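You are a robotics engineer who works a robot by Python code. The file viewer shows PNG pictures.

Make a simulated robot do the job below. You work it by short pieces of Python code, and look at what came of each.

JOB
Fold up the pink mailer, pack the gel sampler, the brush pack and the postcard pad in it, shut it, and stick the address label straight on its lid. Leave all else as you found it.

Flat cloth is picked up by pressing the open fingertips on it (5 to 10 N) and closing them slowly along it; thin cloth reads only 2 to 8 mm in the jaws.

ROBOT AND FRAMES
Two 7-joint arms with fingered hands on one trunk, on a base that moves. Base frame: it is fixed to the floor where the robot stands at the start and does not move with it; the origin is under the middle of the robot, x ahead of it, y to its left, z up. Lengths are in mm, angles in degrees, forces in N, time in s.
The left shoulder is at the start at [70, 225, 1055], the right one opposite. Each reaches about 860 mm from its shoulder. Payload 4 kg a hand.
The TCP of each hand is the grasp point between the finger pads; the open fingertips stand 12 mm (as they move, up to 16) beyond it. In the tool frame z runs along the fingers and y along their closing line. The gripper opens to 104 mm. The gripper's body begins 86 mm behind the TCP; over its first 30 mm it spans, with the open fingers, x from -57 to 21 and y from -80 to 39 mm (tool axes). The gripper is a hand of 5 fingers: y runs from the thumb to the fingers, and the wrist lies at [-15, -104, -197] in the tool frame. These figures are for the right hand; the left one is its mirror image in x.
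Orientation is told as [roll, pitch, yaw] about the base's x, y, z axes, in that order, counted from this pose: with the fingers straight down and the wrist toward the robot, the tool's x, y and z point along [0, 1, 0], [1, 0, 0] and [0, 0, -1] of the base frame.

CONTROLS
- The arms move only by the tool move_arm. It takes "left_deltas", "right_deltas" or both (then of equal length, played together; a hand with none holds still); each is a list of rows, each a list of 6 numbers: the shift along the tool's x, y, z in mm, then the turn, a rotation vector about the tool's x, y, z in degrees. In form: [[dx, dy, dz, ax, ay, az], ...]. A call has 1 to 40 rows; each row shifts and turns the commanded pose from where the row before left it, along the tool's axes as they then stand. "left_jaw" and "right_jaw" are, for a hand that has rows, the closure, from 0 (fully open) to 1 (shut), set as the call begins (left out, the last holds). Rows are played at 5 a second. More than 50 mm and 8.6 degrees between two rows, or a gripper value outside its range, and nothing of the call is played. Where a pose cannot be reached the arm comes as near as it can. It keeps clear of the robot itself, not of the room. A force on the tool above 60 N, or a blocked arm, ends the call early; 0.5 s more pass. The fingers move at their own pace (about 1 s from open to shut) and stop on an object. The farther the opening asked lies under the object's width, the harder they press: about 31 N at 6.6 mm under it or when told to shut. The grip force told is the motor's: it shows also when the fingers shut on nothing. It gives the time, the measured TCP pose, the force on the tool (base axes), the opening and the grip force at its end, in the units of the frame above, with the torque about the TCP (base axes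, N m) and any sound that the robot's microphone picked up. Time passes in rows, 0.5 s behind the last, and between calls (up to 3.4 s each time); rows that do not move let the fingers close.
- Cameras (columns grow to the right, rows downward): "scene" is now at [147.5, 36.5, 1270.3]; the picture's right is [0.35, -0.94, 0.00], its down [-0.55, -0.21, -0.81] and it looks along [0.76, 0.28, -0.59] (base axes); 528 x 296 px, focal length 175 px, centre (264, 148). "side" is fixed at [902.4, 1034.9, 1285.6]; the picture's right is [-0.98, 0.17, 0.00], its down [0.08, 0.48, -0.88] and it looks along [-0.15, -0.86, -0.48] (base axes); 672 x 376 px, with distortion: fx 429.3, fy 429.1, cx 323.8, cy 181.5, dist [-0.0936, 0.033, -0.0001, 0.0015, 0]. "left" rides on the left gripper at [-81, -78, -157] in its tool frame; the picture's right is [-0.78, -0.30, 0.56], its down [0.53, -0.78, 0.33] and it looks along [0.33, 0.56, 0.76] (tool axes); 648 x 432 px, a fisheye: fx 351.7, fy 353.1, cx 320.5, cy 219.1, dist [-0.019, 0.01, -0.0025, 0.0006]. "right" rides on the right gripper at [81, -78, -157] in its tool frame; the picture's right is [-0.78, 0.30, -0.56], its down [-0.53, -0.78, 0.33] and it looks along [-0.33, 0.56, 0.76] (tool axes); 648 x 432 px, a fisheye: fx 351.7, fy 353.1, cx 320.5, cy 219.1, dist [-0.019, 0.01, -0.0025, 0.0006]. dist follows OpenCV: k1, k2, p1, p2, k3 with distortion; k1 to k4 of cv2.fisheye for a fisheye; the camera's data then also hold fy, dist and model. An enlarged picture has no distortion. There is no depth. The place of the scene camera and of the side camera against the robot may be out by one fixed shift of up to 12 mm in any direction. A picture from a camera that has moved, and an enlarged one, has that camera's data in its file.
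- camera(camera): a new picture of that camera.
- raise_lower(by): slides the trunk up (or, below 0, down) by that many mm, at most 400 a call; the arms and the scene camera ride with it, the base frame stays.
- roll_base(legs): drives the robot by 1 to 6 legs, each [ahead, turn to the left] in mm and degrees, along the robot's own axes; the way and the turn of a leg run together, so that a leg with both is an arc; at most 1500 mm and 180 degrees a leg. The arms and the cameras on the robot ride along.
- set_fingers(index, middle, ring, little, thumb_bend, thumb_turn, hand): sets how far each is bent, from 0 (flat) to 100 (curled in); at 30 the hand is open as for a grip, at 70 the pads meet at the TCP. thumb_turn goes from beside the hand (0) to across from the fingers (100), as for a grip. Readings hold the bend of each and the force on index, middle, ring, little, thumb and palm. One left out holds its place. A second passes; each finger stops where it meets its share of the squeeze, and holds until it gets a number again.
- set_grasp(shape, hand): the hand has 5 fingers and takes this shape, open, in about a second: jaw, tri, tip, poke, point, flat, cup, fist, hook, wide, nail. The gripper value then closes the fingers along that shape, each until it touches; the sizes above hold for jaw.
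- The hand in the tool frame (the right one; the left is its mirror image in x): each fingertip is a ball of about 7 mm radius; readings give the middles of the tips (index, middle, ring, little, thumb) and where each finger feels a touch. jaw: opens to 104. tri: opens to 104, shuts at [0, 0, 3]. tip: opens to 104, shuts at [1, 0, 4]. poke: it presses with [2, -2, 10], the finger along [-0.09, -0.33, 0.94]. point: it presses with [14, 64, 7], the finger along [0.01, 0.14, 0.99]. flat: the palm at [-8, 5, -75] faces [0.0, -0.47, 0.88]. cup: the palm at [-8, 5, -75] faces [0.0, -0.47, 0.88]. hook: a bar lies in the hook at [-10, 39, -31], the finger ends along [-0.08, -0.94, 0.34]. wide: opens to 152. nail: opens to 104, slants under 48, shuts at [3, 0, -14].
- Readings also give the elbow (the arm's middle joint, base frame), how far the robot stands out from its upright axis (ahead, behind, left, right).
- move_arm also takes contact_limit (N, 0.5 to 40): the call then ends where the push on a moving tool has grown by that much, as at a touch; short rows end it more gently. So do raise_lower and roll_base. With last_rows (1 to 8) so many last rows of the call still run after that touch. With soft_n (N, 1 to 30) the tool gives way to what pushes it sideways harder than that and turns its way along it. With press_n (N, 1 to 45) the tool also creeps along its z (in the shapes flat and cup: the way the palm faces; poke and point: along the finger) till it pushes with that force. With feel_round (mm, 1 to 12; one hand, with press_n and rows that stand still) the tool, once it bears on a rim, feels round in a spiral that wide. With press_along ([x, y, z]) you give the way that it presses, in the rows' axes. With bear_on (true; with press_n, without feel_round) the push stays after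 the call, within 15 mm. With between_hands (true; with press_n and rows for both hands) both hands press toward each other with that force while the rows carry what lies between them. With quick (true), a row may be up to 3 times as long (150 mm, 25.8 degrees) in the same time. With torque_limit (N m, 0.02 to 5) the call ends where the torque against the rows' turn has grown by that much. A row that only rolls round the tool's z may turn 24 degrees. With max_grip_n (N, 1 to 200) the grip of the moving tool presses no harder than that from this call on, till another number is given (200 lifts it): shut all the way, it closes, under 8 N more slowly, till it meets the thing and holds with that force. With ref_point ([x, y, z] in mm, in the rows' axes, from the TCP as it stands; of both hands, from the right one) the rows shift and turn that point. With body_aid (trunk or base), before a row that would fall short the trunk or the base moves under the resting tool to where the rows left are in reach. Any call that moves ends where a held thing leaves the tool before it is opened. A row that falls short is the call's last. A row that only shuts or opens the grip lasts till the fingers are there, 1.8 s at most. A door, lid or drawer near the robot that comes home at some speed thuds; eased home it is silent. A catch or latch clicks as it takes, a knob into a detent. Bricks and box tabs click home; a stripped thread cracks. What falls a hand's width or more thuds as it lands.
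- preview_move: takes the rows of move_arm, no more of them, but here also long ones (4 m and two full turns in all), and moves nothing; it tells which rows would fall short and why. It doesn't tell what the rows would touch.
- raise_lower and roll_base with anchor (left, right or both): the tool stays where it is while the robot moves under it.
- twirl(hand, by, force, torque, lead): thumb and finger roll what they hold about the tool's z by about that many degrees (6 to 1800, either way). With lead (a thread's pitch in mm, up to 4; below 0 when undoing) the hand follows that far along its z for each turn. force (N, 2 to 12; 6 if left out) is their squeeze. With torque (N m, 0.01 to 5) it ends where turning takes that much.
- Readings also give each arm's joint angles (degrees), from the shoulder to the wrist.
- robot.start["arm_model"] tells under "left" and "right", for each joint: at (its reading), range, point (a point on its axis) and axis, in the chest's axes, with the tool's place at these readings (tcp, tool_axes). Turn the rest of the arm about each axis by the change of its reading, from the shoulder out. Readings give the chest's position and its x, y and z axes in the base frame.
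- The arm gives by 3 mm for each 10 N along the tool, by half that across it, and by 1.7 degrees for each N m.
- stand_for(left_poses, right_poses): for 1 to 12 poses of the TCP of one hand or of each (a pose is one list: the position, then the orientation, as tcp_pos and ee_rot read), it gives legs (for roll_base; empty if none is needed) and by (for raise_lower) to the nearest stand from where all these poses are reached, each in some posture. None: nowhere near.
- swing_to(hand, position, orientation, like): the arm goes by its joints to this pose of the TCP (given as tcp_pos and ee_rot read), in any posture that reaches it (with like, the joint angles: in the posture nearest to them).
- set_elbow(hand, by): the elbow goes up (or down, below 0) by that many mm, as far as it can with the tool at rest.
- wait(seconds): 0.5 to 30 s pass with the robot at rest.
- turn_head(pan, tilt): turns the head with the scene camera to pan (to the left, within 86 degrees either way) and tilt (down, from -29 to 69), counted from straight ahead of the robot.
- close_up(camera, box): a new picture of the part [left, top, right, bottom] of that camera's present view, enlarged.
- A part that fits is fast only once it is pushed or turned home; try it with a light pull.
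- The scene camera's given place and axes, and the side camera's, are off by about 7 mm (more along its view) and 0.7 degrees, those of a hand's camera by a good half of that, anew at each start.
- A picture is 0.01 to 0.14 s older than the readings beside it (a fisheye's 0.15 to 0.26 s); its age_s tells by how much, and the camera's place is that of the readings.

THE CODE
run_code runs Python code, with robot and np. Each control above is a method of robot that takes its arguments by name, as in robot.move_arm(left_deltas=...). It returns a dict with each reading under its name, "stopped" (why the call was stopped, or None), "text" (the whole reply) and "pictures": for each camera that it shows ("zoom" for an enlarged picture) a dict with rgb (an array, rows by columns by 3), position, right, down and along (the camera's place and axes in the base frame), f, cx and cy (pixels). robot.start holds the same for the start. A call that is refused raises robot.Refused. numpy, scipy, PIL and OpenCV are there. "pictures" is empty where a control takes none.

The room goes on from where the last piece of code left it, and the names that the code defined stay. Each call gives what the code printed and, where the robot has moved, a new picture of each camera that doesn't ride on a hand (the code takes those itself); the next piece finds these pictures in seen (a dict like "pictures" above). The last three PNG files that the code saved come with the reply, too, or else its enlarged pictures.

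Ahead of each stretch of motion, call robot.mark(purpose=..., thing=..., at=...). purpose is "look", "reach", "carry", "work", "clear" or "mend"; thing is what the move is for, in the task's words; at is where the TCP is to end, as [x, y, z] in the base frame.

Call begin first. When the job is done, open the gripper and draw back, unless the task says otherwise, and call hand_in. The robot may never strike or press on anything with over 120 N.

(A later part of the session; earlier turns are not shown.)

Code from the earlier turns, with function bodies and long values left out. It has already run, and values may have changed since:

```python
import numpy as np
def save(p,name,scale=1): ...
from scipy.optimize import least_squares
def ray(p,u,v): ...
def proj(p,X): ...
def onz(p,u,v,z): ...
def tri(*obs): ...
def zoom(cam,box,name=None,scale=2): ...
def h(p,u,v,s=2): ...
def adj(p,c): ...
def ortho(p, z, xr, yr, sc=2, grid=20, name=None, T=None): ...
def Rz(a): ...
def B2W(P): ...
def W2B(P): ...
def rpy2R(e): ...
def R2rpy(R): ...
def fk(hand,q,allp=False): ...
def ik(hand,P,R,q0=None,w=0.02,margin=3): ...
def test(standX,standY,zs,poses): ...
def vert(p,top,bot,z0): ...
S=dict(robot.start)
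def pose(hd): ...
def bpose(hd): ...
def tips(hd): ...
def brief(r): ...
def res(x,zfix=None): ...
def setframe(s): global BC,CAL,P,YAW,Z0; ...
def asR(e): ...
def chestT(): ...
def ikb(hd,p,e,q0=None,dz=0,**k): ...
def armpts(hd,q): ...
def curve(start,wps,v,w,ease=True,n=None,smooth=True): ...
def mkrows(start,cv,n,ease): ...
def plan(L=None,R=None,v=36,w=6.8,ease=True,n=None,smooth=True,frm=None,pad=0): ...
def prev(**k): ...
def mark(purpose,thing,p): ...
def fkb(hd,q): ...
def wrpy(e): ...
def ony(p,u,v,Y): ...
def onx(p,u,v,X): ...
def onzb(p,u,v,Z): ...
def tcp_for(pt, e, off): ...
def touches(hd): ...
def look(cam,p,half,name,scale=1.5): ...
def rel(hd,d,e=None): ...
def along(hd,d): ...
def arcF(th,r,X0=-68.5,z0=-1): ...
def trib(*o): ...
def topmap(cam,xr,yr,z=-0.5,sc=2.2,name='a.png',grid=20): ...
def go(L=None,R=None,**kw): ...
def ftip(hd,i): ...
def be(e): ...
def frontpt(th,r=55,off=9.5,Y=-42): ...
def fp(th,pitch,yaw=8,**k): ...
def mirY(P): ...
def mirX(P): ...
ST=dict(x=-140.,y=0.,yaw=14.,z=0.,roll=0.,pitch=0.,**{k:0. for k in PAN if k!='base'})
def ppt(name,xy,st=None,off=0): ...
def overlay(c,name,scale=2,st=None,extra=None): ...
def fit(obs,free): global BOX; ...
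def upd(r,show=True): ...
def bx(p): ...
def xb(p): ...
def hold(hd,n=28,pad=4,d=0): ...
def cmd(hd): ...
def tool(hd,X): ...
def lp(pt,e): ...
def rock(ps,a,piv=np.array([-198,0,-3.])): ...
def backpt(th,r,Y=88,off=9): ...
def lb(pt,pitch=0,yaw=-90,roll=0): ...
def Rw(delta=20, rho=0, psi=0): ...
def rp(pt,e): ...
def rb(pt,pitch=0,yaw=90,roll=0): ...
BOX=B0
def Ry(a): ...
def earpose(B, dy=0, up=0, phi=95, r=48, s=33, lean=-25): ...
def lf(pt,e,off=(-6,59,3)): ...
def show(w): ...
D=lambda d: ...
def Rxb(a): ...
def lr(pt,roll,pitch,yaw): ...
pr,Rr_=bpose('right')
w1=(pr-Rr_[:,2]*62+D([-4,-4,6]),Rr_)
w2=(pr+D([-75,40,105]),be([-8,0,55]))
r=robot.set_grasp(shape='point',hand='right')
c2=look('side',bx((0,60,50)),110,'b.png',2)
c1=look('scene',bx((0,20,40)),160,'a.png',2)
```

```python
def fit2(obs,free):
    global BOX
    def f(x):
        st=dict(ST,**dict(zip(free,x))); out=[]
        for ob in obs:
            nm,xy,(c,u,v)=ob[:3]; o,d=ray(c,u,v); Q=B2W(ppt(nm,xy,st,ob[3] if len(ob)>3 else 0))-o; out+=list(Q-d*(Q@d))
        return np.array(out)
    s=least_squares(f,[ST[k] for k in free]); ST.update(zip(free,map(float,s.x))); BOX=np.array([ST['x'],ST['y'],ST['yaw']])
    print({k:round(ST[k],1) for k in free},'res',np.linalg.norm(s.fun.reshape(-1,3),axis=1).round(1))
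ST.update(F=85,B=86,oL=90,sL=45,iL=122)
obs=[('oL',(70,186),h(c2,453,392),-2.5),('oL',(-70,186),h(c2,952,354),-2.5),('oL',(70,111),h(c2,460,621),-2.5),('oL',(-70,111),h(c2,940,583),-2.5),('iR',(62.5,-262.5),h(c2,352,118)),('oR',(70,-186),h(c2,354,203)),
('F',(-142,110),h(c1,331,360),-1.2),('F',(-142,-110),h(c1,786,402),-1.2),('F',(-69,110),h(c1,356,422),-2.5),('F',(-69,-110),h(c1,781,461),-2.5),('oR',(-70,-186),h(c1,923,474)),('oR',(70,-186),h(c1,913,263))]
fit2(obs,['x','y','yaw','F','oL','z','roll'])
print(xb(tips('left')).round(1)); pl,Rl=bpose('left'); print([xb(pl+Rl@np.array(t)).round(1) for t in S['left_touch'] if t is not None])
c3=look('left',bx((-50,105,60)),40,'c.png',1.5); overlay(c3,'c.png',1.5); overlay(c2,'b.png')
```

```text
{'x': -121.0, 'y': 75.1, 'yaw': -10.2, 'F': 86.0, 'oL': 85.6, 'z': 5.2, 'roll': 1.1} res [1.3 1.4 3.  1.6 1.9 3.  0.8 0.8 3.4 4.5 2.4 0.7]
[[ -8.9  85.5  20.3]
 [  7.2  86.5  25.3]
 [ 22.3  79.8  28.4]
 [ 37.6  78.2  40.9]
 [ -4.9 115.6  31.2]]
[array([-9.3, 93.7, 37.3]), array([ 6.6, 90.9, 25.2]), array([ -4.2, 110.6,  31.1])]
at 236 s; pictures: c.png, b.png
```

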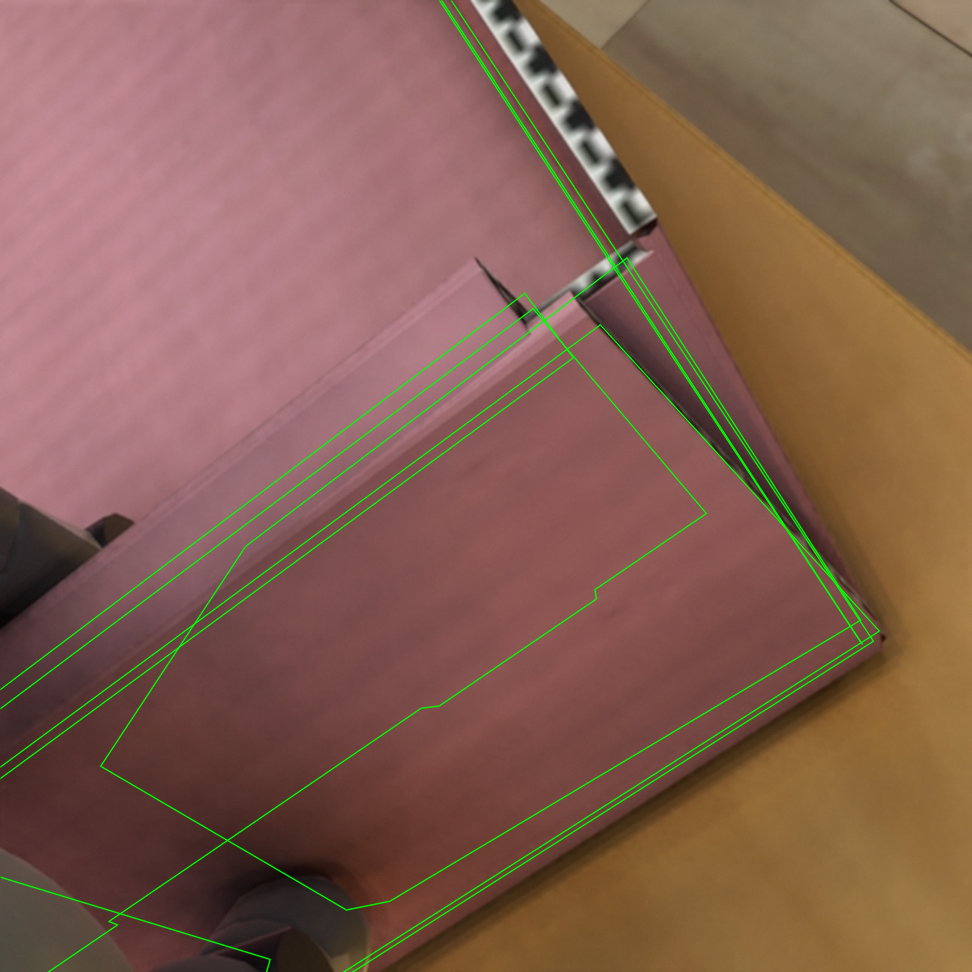

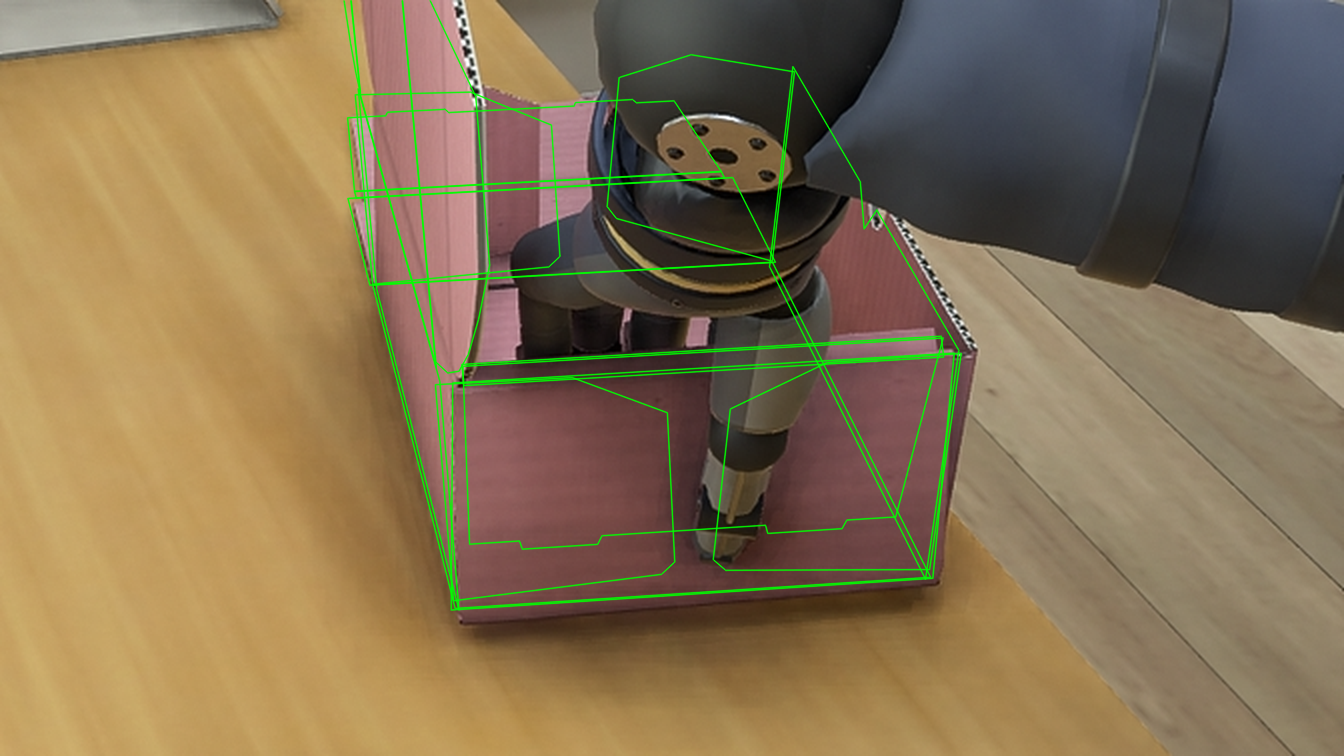

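```python
pl,Rl=bpose('left')
r=go(L=[(pl-[0,0,3],Rl)],n=1,pad=3,press_n=4,bear_on=True,press_along=along('left',[0,0,-1]),max_grip_n=14)
pl,Rl=bpose('left'); print([xb(pl+Rl@np.array(t)).round(1) for t in S['left_touch'] if t is not None], S['left_grasp_force'])
PT=ftip('right',0)
def rt(pt,e=(0,0,15)): return (tcp_for(bx(pt),be(e),PT),be(e))
wp=[rt((-50,70,125),(0,0,25)),rt((-47,104,104))]
prev(R=wp)
mark('reach','left roll-over flap of the mailer',wp[-1][0])
r=go(R=wp)
print(xb(tips('right')[0]))
c3=look('left',bx((-50,105,80)),40,'c.png',1.5)
c2=look('side',bx((0,100,60)),90,'b.png',2)
c4=look('right',bx((-45,105,70)),50,'a.png',1.5)
```

```text
t 237.2 stopped: None {}
  L [-103.2  194.9   21.5] [  -0.5   -0.2 -101.8] F [0.2 0.1 2.3] w 41.4 ff [0.4, 3.0, 0.0, 0.1, 3.1, 0.0] q [ 42  24 -37  76  77 -90 -72]
  R [-188.2   26.2  135.7] [-7.8 -0.  43.2] F [0.  0.3 0.2] w 96.0 ff [0.1, 0.1, 0.0, 0.0, 0.0, 0.0] q [ 32  17 -39 126  28 -99  10]
  >> ["left joints allow a turn about the tool's z of: [110.0, -160.0]"]
[array([-10.8,  93.8,  28.7]), array([ 6.3, 91.3, 17.8]), array([ -5.3, 111.7,  21.1])] 14.2
6 rows: every row is in reach
right fingertips at the last pose, as now bent (base frame): [[630.0, 184.0, 867.0], [567.0, 146.0, 925.0], [567.0, 131.0, 929.0], [569.0, 119.0, 934.0], [597.0, 181.0, 894.0]]
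t 239.0 stopped: None {}
  L [-103.1  195.    20.5] [  -0.3   -0.2 -101.7] F [1.9 0.3 3.1] w 41.8 ff [0.0, 2.6, 0.0, 0.1, 2.8, 0.0] q [ 42  24 -37  76  77 -90 -72]
  R [-211.4  166.7  104. ] [-0.2  0.   4.6] F [ 0.  -0.5  0.2] w 96.0 ff [0.1, 0.0, 0.1, 0.0, 0.1, 0.0] q [  43   -2  -67  109    7 -110   66]
  >> ["right joints allow a turn about the tool's z of: [10.0, -240.0]"]
[-48.5  104.06 104.06]
at 239 s; pictures: scene, side, c.png, b.png, a.png
```

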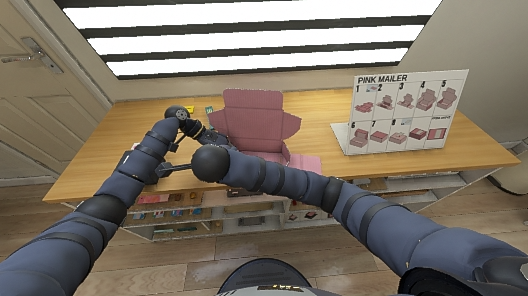

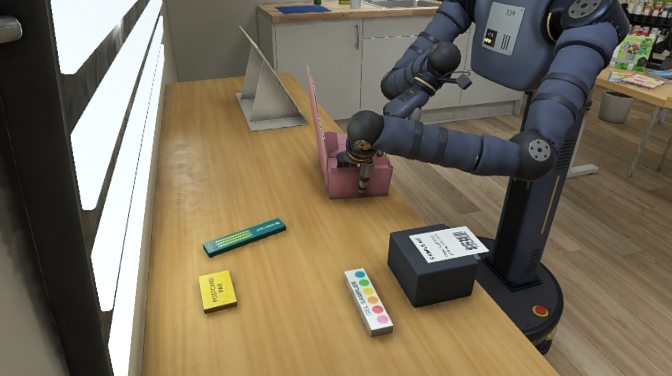

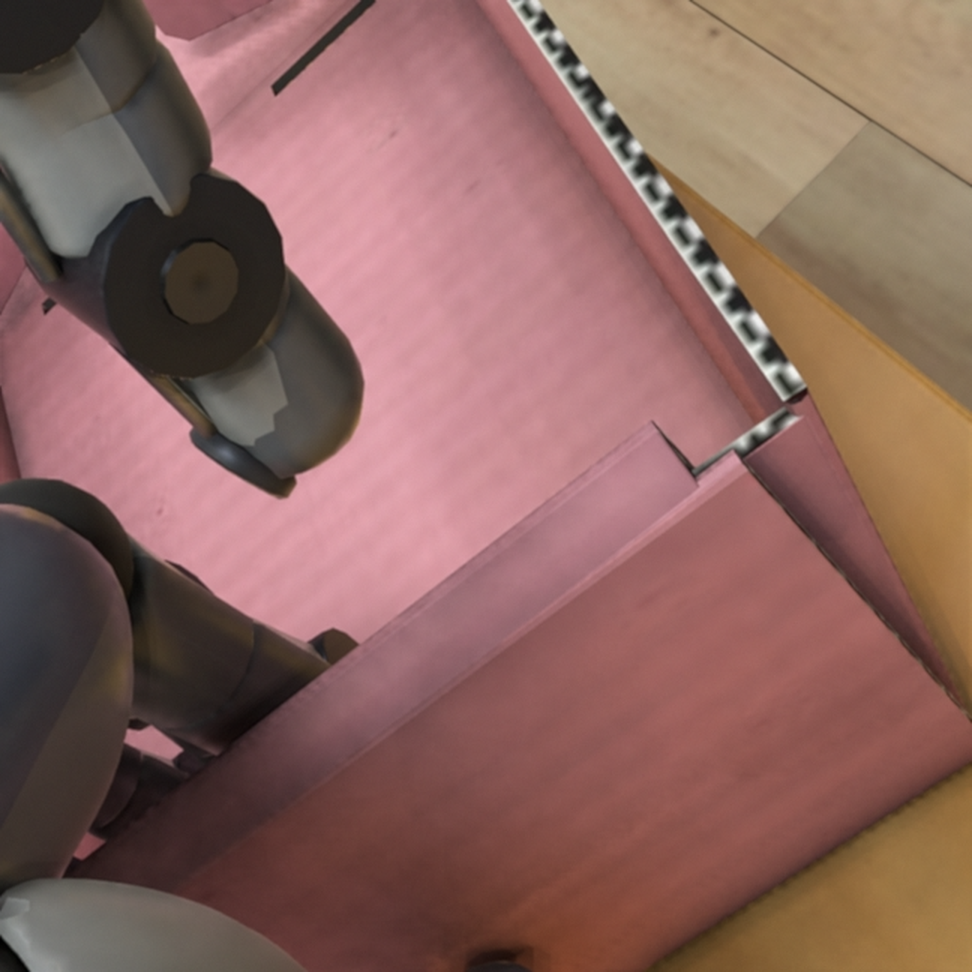

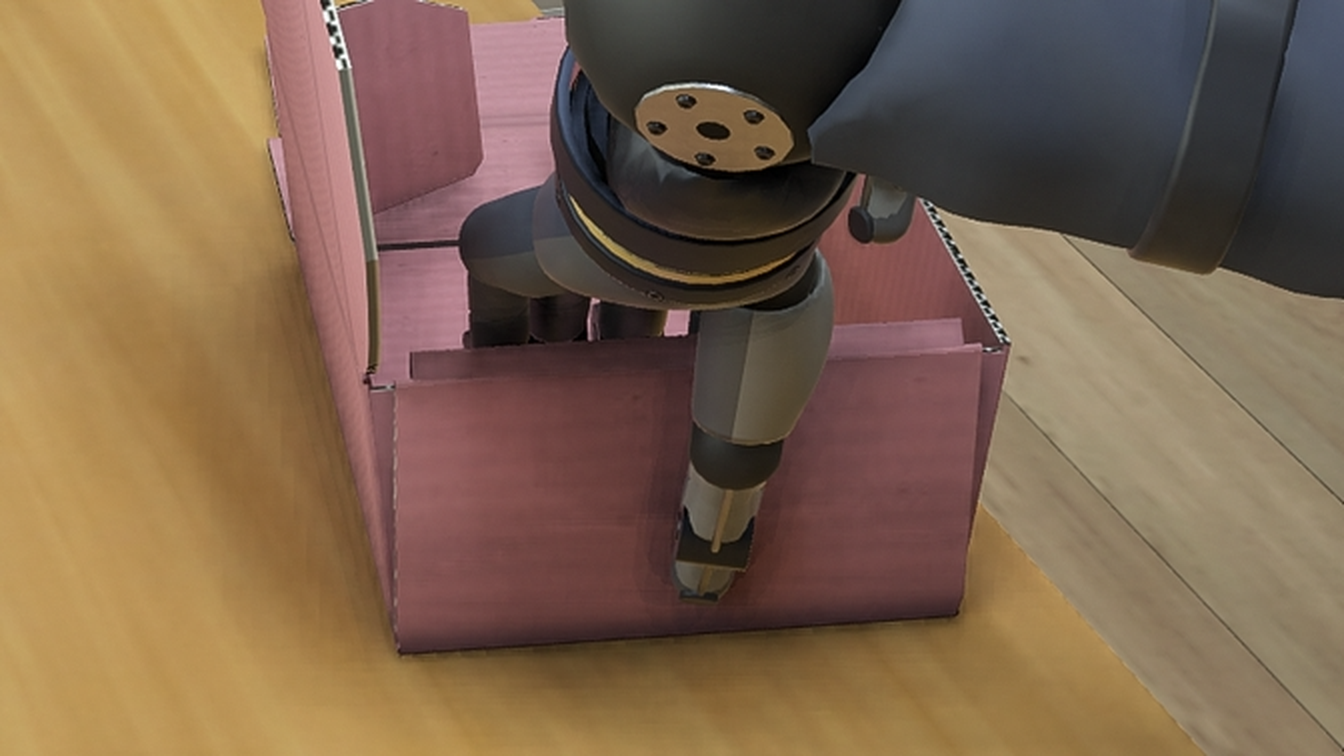

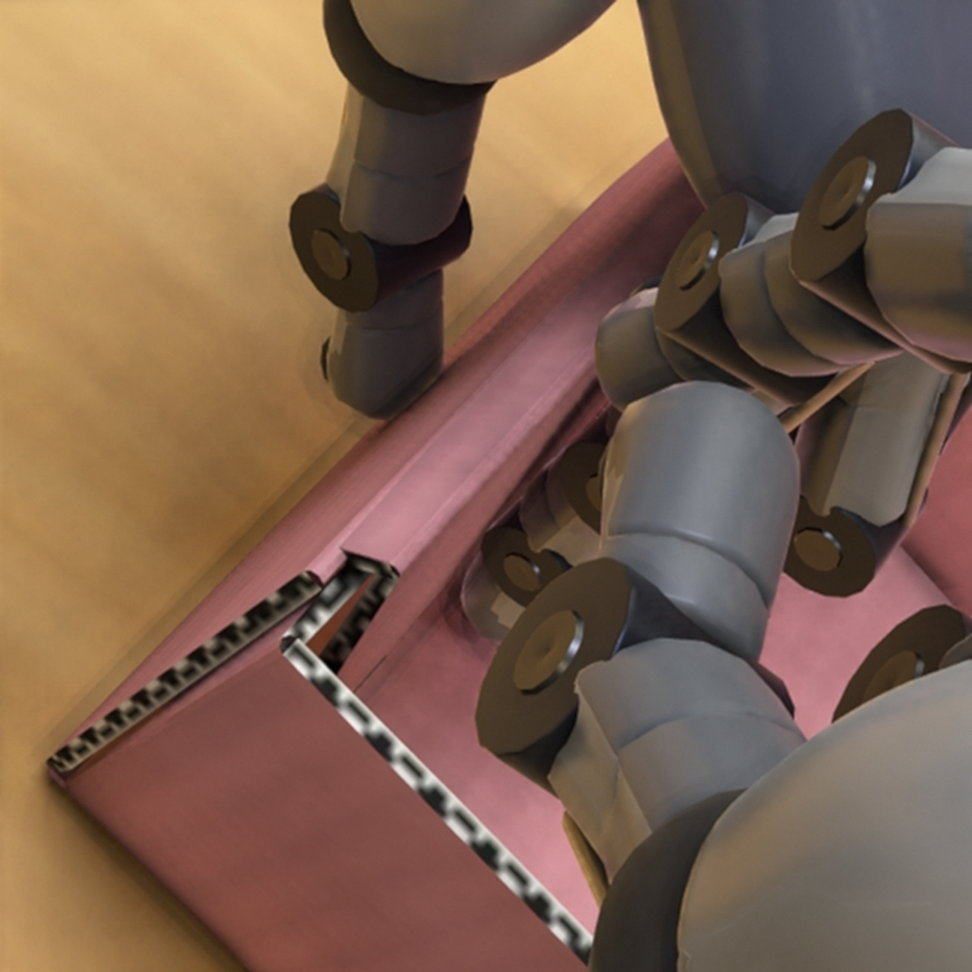

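```python
def tri2(*obs):
    A=np.zeros((3,3)); b=np.zeros(3); rs=[]
    for c,u,v in obs:
        o,d=ray(c,u,v); M=np.eye(3)-np.outer(d,d); A+=M; b+=M@o; rs.append((o,M))
    X=np.linalg.solve(A,b); return W2B(X),[round(float(np.linalg.norm(M@(X-o))),1) for o,M in rs]
for nm,obs in dict(ridge=[h(c3,655,422,1.5),h(c4,398,572,1.5),h(c2,961,319)],wall=[h(c3,747,468,1.5),h(c4,306,572,1.5),h(c2,981,349)],front=[h(c3,806,392,1.5),h(c4,283,650,1.5),h(c2,1009,345)],tip=[h(c3,298,400,1.5),h(c4,645,358,1.5),h(c2,883,217)]).items():
    X,res=tri2(*obs); print(nm,xb(X).round(1),res, xb(tri2(*obs[:2])[0]).round(1))
print(xb(tips('right')[0]))
```

```text
ridge [-67.1 108.2  77.8] [1.4, 0.5, 1.1] [-67.7 108.6  79.7]
wall [-71.  114.   72.4] [1.4, 0.7, 1.0] [-71.6 114.5  74.4]
front [-78.6 110.4  71.3] [1.5, 0.6, 1.2] [-79.1 110.8  73.3]
tip [-47.8 107.6 104.5] [1.1, 0.9, 0.9] [-49.2 108.5 105.9]
[-48.5  104.06 104.06]
at 239 s; pictures: none, as the robot has not moved
```

```python
w=rt((-48,105,86))
mark('work','left roll-over flap of the mailer',w[0])
r=go(R=[w],n=3,contact_limit=4)
print(xb(tips('right')[0]))
pr,Rr_=bpose('right')
r=go(R=[(pr+D([0,-1.2,-1]),Rr_)],n=3,pad=4,press_n=24,bear_on=True,press_along=along('right',[0,0,-1]))
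print(xb(tips('right')[0]), S.get('right_touch'), xb(tips('left')).round(1))
c3=look('left',bx((-50,105,80)),40,'c.png',1.5)
c4=look('right',bx((-45,105,70)),50,'a.png',1.5)
```

```text
t 240.2 stopped: None {}
  L [-103.2  195.3   20.3] [  -0.3   -0.2 -101.7] F [ 0.8 -0.1  3.5] w 41.8 ff [0.0, 2.8, 0.0, 0.1, 2.5, 0.0] q [ 42  24 -37  76  77 -90 -72]
  R [-209.1  167.3   87.2] [-0.2  0.   4.7] F [-0.1  1.  -0.2] w 96.0 ff [0.0, 0.0, 0.1, 0.0, 0.0, 0.0] q [  42   -1  -68  108    6 -108   66]
  >> ["right joints allow a turn about the tool's z of: [10.0, -240.0]"]
[-46.49 105.15  87.26]
t 242.2 stopped: None {}
  L [-104.3  194.9   19.7] [  -0.2   -0.1 -101.6] F [1.4 2.8 1.7] w 41.7 ff [0.1, 1.0, 0.0, 0.0, 3.5, 0.0] q [ 42  24 -37  75  77 -90 -73]
  R [-210.3  169.6   74.9] [ 1.4 -3.3  5. ] F [-6.2 -0.8 21.7] w 0.0 ff [21.5, 0.0, 0.0, 0.0, 0.0, 0.1] q [  40    1  -70  108    2 -103   68]
  >> ["right joints allow a turn about the tool's z of: [20.0, -230.0]"]
[-46.07 109.36  80.95] [[17.2, 70.5, 2.8], None, None, None, None] [[-11.2  83.1  12.7]
 [  4.9  88.6  17.5]
 [ 21.1  80.8  19.8]
 [ 37.   78.1  32. ]
 [ -5.  119.5  19.9]]
at 243 s; pictures: scene, side, c.png, a.png
```

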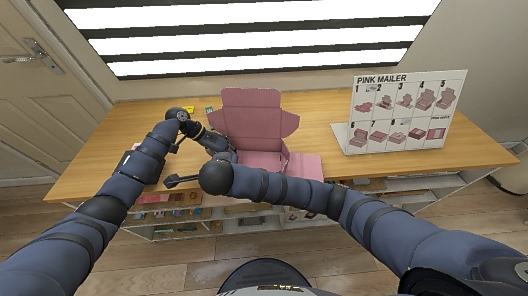

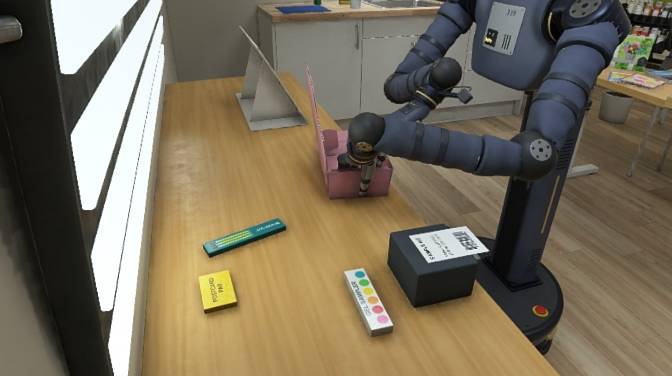

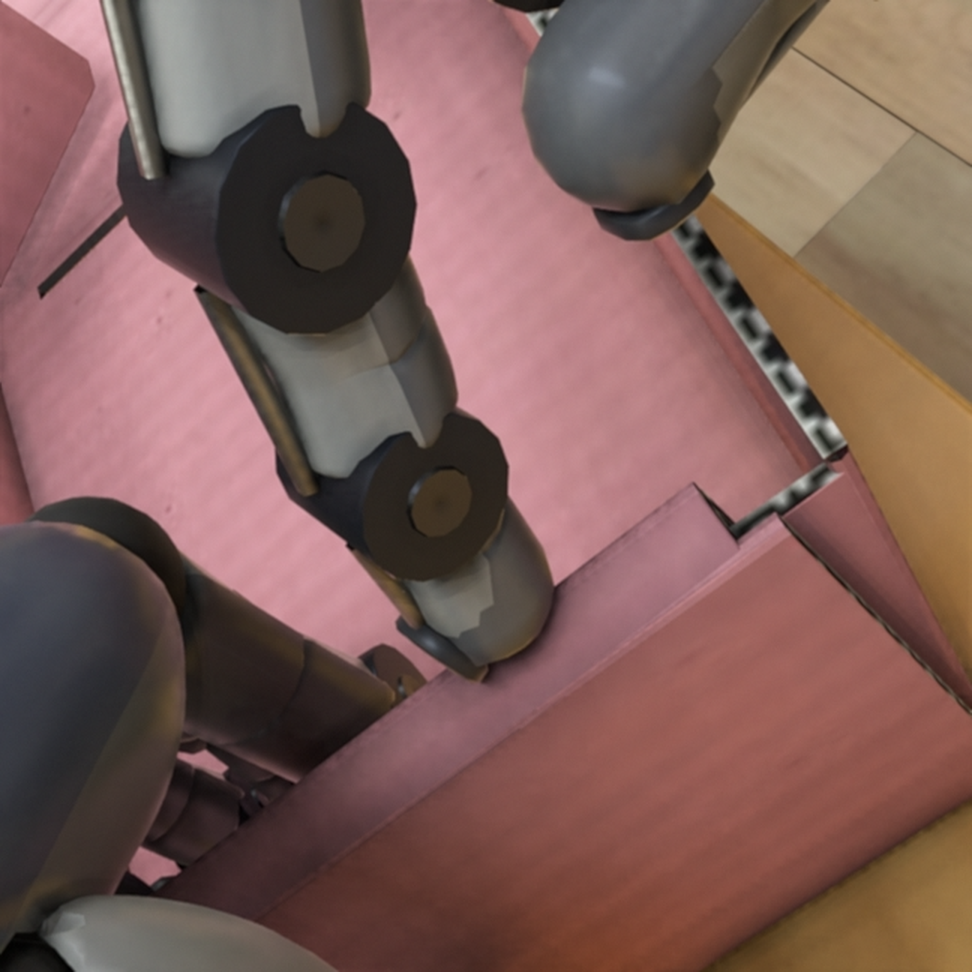

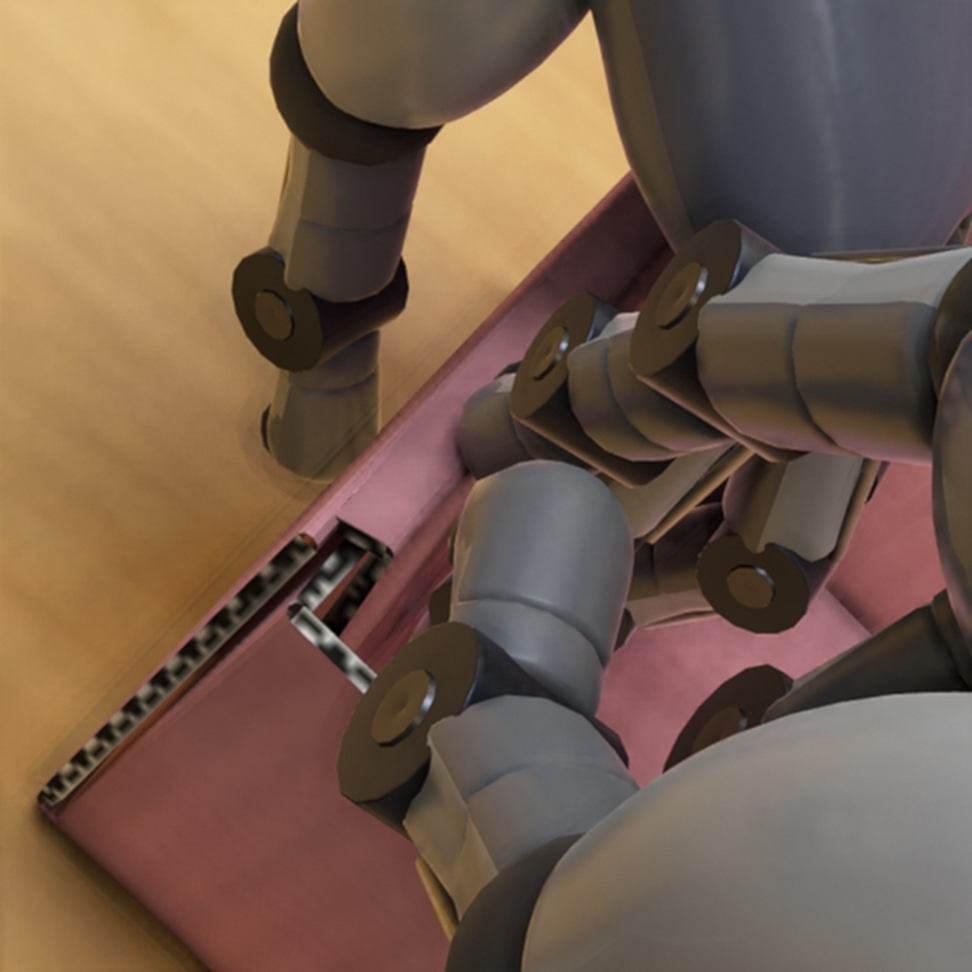

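```python
r=robot.move_arm(left_deltas=[[0]*6]*6,left_jaw=1.0,max_grip_n=200); upd(r)
print([l for l in r['text'].split('\n') if not l.startswith(('left_','right_'))][:6])
print(xb(tips('right')[0]), xb(tips('left')).round(1), S['left_bend'])
c4=look('right',bx((-45,105,60)),50,'a.png',1.5)
c2=look('side',bx((0,100,60)),90,'b.png',2)
```

```text
t 245.0 stopped: None {}
  L [-104.2  198.4   15.1] [  -0.1   -0.1 -101.7] F [ 2.4 10.   4.5] w 12.7 ff [4.1, 10.1, 1.5, 0.0, 24.9, 0.0] q [ 42  25 -37  75  77 -90 -73]
  R [-208.7  168.1   74. ] [ 1.4 -3.6  4.3] F [-2.5 -3.7 23.1] w 0.0 ff [23.6, 0.0, 0.1, 0.1, 0.0, 0.0] q [  40    1  -71  108    1 -104   68]
['time: 245.0', "left joints allow a turn about the tool's z of: [110.0, -100.0]", 'trunk travel left (down, up): [-651.0, 289.0]', 'robot x, y, heading: [161.7, 2.4, 7.6]', 'stands out: [622.0, 270.0, 430.0, 308.0]', 'chest position: [158.1, 2.7, 1156.5]']
[-44.75 105.07  77.94] [[-11.1  97.9  10.9]
 [  5.6  98.9  13.2]
 [ 21.1  97.4  16.8]
 [ 37.2  83.4  25.8]
 [ -5.4 117.2  13.5]] [55.0, 57.0, 56.0, 46.0, 70.0, 100.0]
at 245 s; pictures: scene, side, a.png, b.png
```

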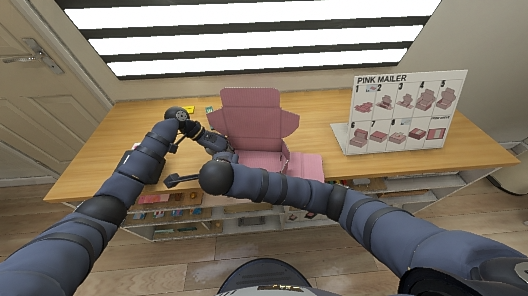

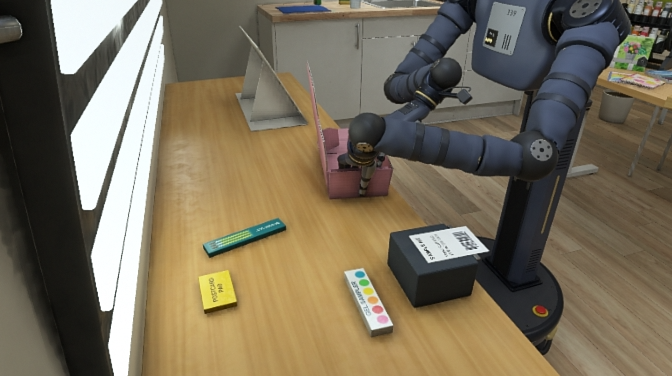

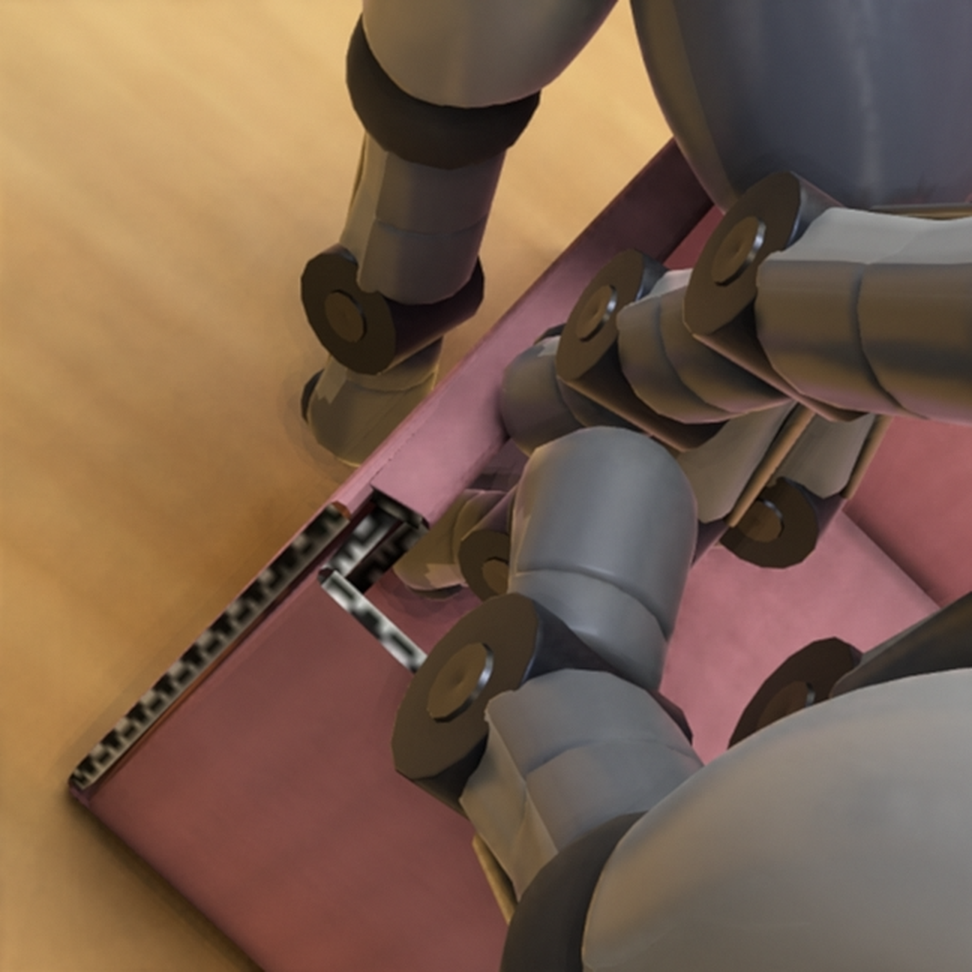

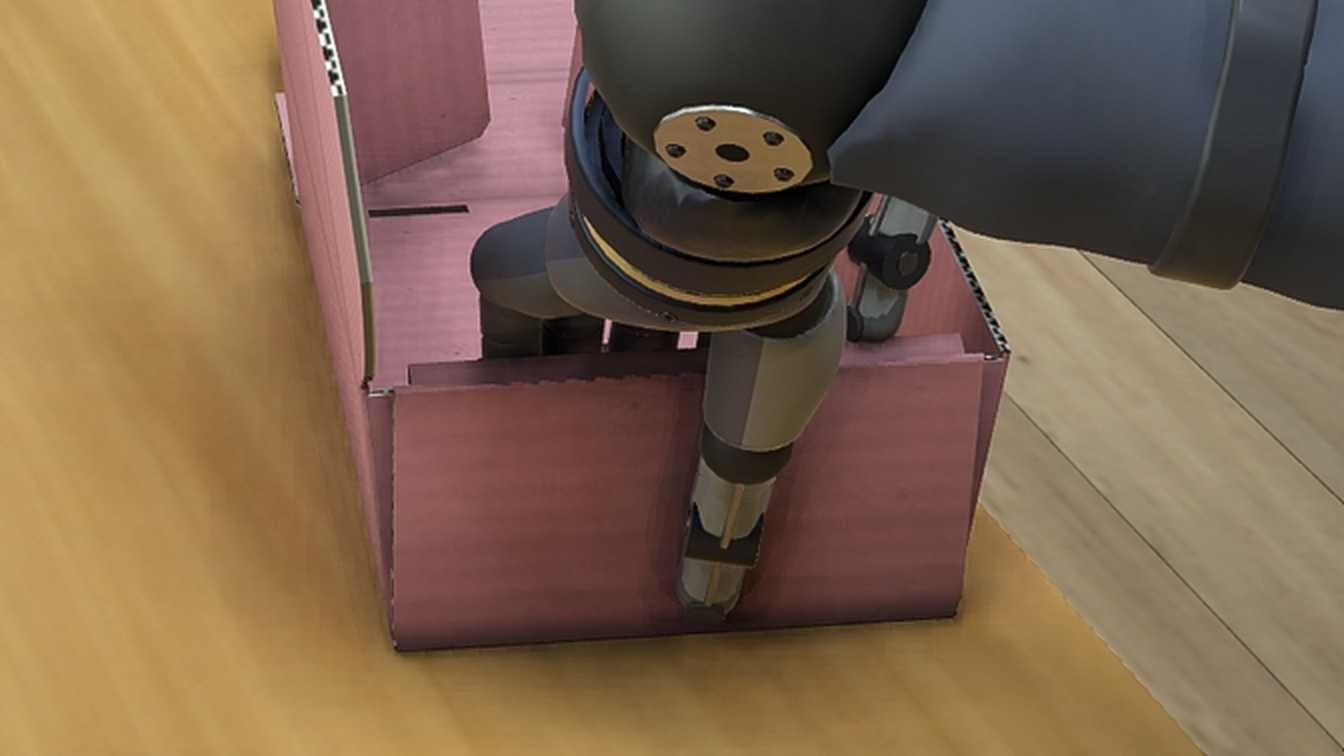

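```python
print([l for l in r['text'].split('\n') if not l.startswith(('left_','right_'))]); print([k for k in r.keys()])
c3=look('left',bx((-50,105,70)),30,'c.png',1.5)
c2=look('side',bx((-60,105,68)),25,'b.png',2)
```

```text
['time: 245.0', "left joints allow a turn about the tool's z of: [110.0, -100.0]", 'trunk travel left (down, up): [-651.0, 289.0]', 'robot x, y, heading: [161.7, 2.4, 7.6]', 'stands out: [622.0, 270.0, 430.0, 308.0]', 'chest position: [158.1, 2.7, 1156.5]', 'chest axes: [[0.9915, 0.1302, 0.0029], [-0.1302, 0.9915, -0.0001], [-0.0028, -0.0003, 1.0]]', 'head pan, tilt: [-5.0, 49.9]']
['stopped', 'text', 'time', 'left_tcp_pos', 'left_ee_rot', 'left_contact_force', 'left_mean force', 'left_wrist_torque', 'left_width', 'left_grasp_force', 'left_shape', 'left_bend', 'left_finger forces', 'left_fingertips', 'left_touch', 'left_joint angles', 'left_elbow', 'right_tcp_pos', 'right_ee_rot', 'right_contact_force', 'right_mean force', 'right_still pressing with', 'right_wrist_torque', 'right_width', 'right_grasp_force', 'right_shape', 'right_bend', 'right_finger forces', 'right_fingertips', 'right_touch', 'right_joint angles', 'right_elbow', "left joints allow a turn about the tool's z of", 'trunk travel left (down, up)', 'robot x, y, heading', 'stands out', 'chest position', 'chest axes', 'head pan, tilt', 'pictures']
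at 245 s; pictures: c.png, b.png
```

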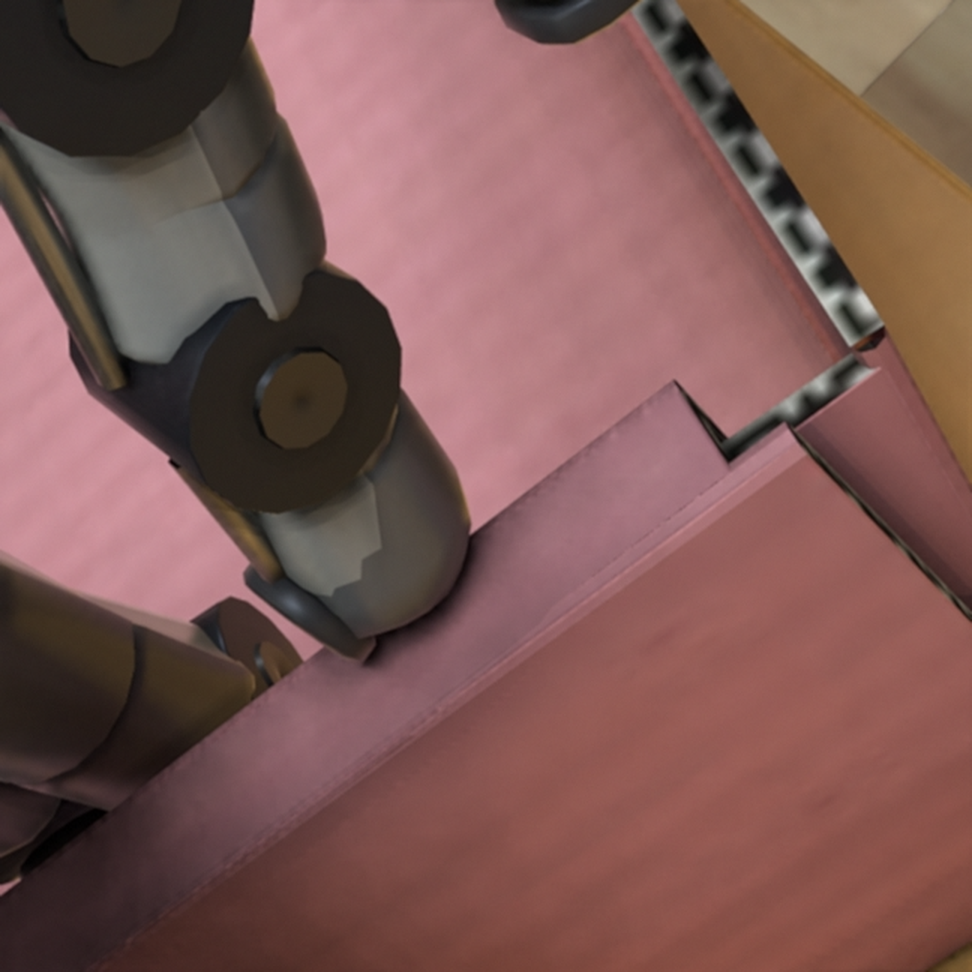

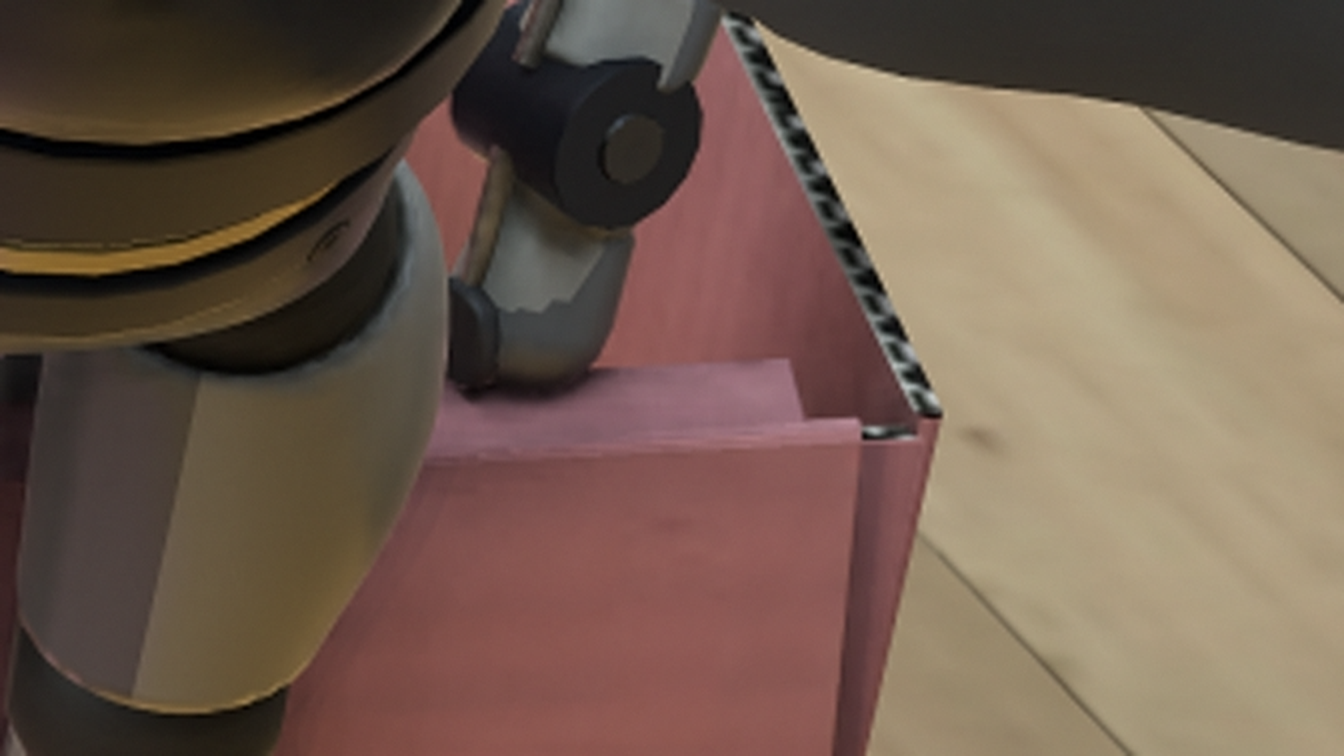

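```python
c0=cmd('right')
r=go(R=[(c0[0]+[0,0,-1],c0[1])],frm={'right':c0},n=1,pad=5,press_n=36,bear_on=True,press_along=along('right',[0,0,-1]))
print(xb(tips('right')[0]), S.get('right_touch'), xb(tips('left')).round(1))
c2=look('side',bx((-60,105,68)),25,'b.png',2)
c4=look('right',bx((-45,105,60)),50,'a.png',1.5)
```

```text
t 246.7 stopped: None {}
  L [-104.1  198.8   15.3] [   0.     0.1 -101.6] F [5.  9.3 3.1] w 12.1 ff [3.5, 10.5, 0.1, 0.1, 23.3, 0.0] q [ 42  24 -37  75  77 -89 -73]
  R [-210.1  169.4   68.6] [ 2.4 -5.5  5.1] F [-6.5 -0.7 33.9] w 0.0 ff [34.4, 0.0, 0.0, 0.0, 0.0, 0.0] q [  39    2  -72  109   -1 -101   69]
  >> ["right joints allow a turn about the tool's z of: [20.0, -220.0]"]
[-43.47 110.81  77.73] [[16.7, 73.4, 1.6], None, None, None, None] [[-11.1  98.3  11. ]
 [  5.6  99.3  13.4]
 [ 20.3  96.9  15.8]
 [ 37.3  83.8  25.9]
 [ -5.6 119.   13.6]]
at 247 s; pictures: scene, side, b.png, a.png
```

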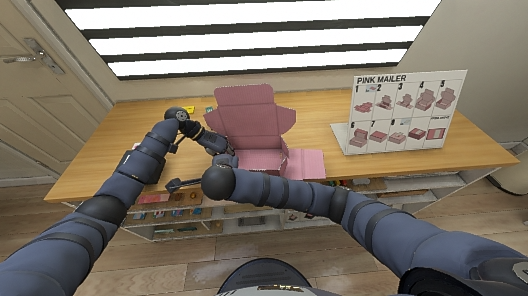

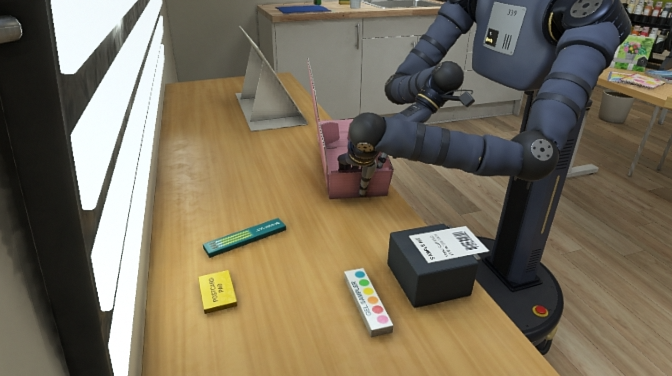

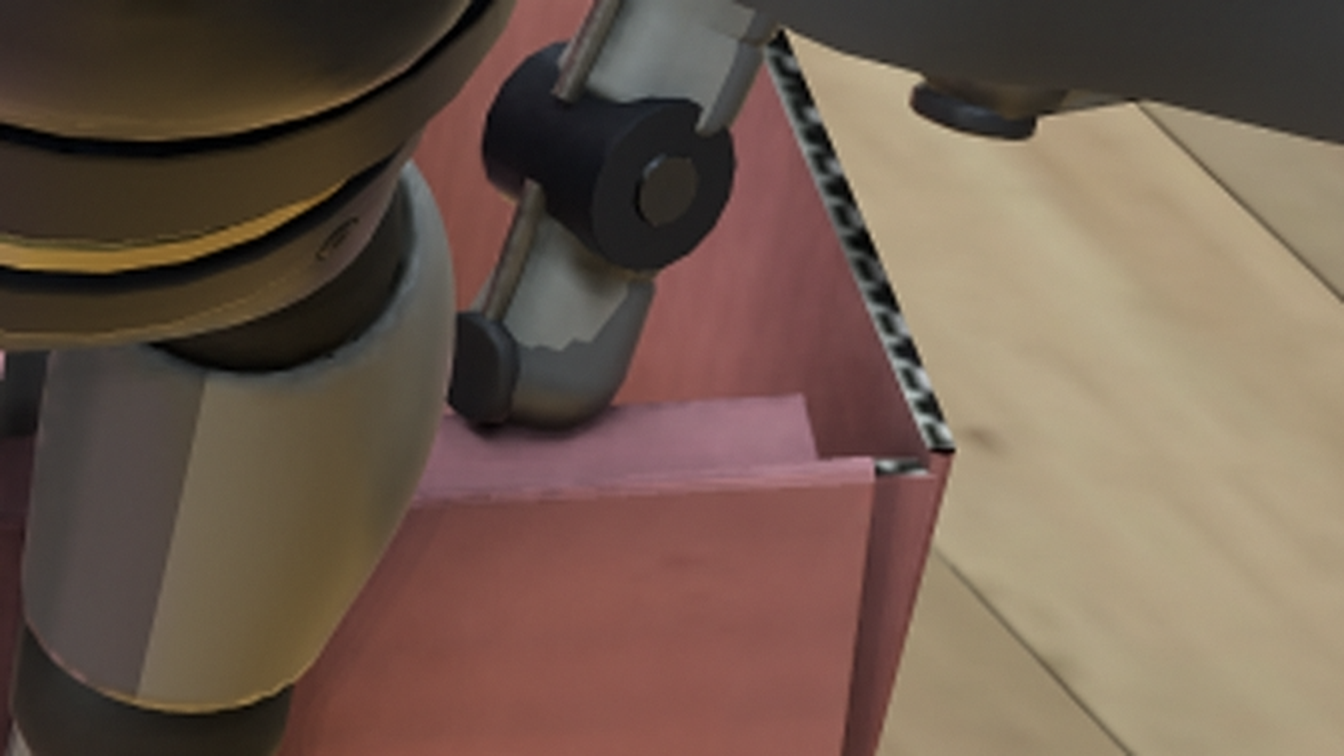

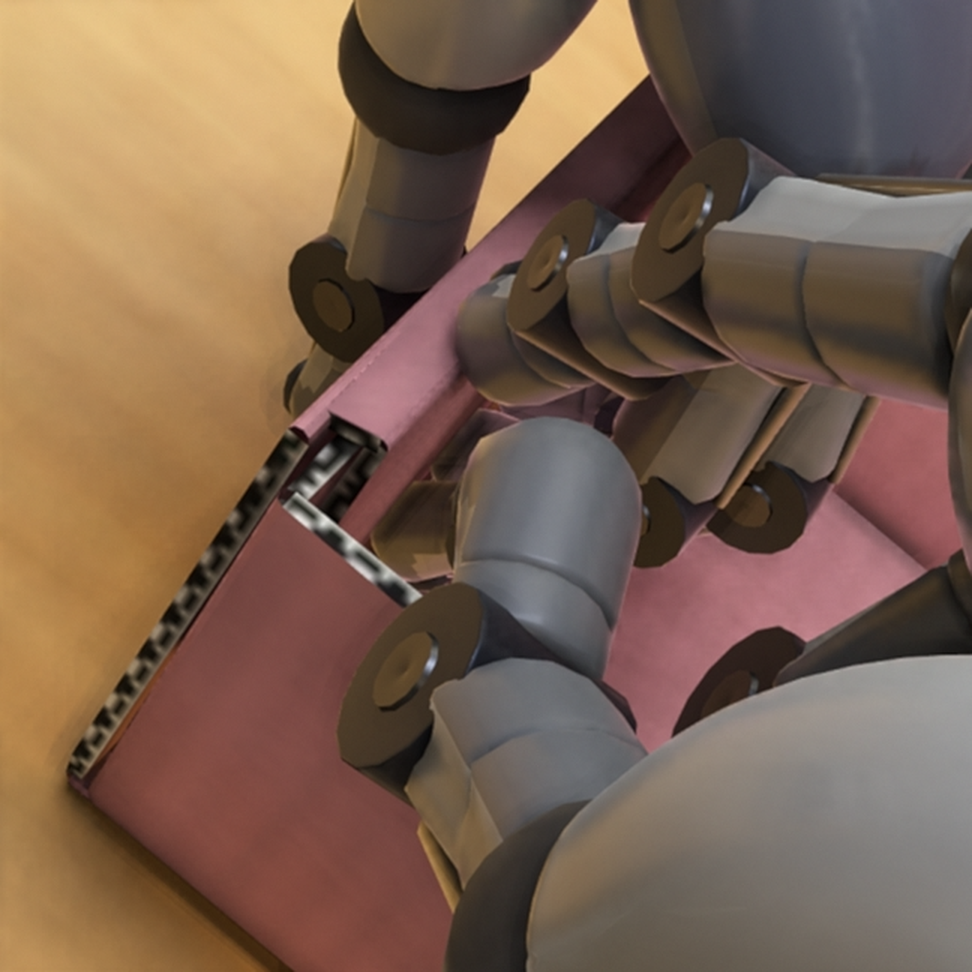

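```python
pr,Rr_=bpose('right'); w=rt((-48,103,98))
r=go(R=[w],n=4)
c2=look('side',bx((-60,105,68)),25,'b.png',2)
print(xb(tips('left')).round(1),S['left_bend'],S.get('left_touch'))
c4=look('right',bx((-35,95,30)),60,'a.png',1.5)
c1=look('scene',bx((-20,95,30)),70,'c.png',2)
```

```text
t 248.0 stopped: None {}
  L [-103.9  196.3   17.1] [  -0.2    0.  -102.1] F [-1.9  5.9  4.7] w 12.5 ff [4.5, 12.0, 0.2, 1.2, 23.3, 0.1] q [ 42  24 -37  75  77 -90 -73]
  R [-204.9  165.8   85.8] [-1.2  3.2  4.4] F [ 5.6  2.  14.2] w 95.8 ff [14.9, 0.0, 0.0, 0.1, 0.0, 0.0] q [  44   -1  -67  105   10 -108   66]
  >> ["right joints allow a turn about the tool's z of: [10.0, -190.0]"]
[[-11.4  95.7  13.5]
 [  6.2  95.4  15.5]
 [ 22.1  93.1  17.2]
 [ 36.1  80.4  29.1]
 [ -6.4 114.   16.9]] [55.0, 57.0, 55.0, 45.0, 70.0, 100.0] [[-6.2, 21.6, 4.2], [11.5, 21.7, 1.9], None, [45.3, 20.9, -55.9], [-0.6, 12.3, 0.7]]
at 248 s; pictures: scene, side, b.png, a.png, c.png
```

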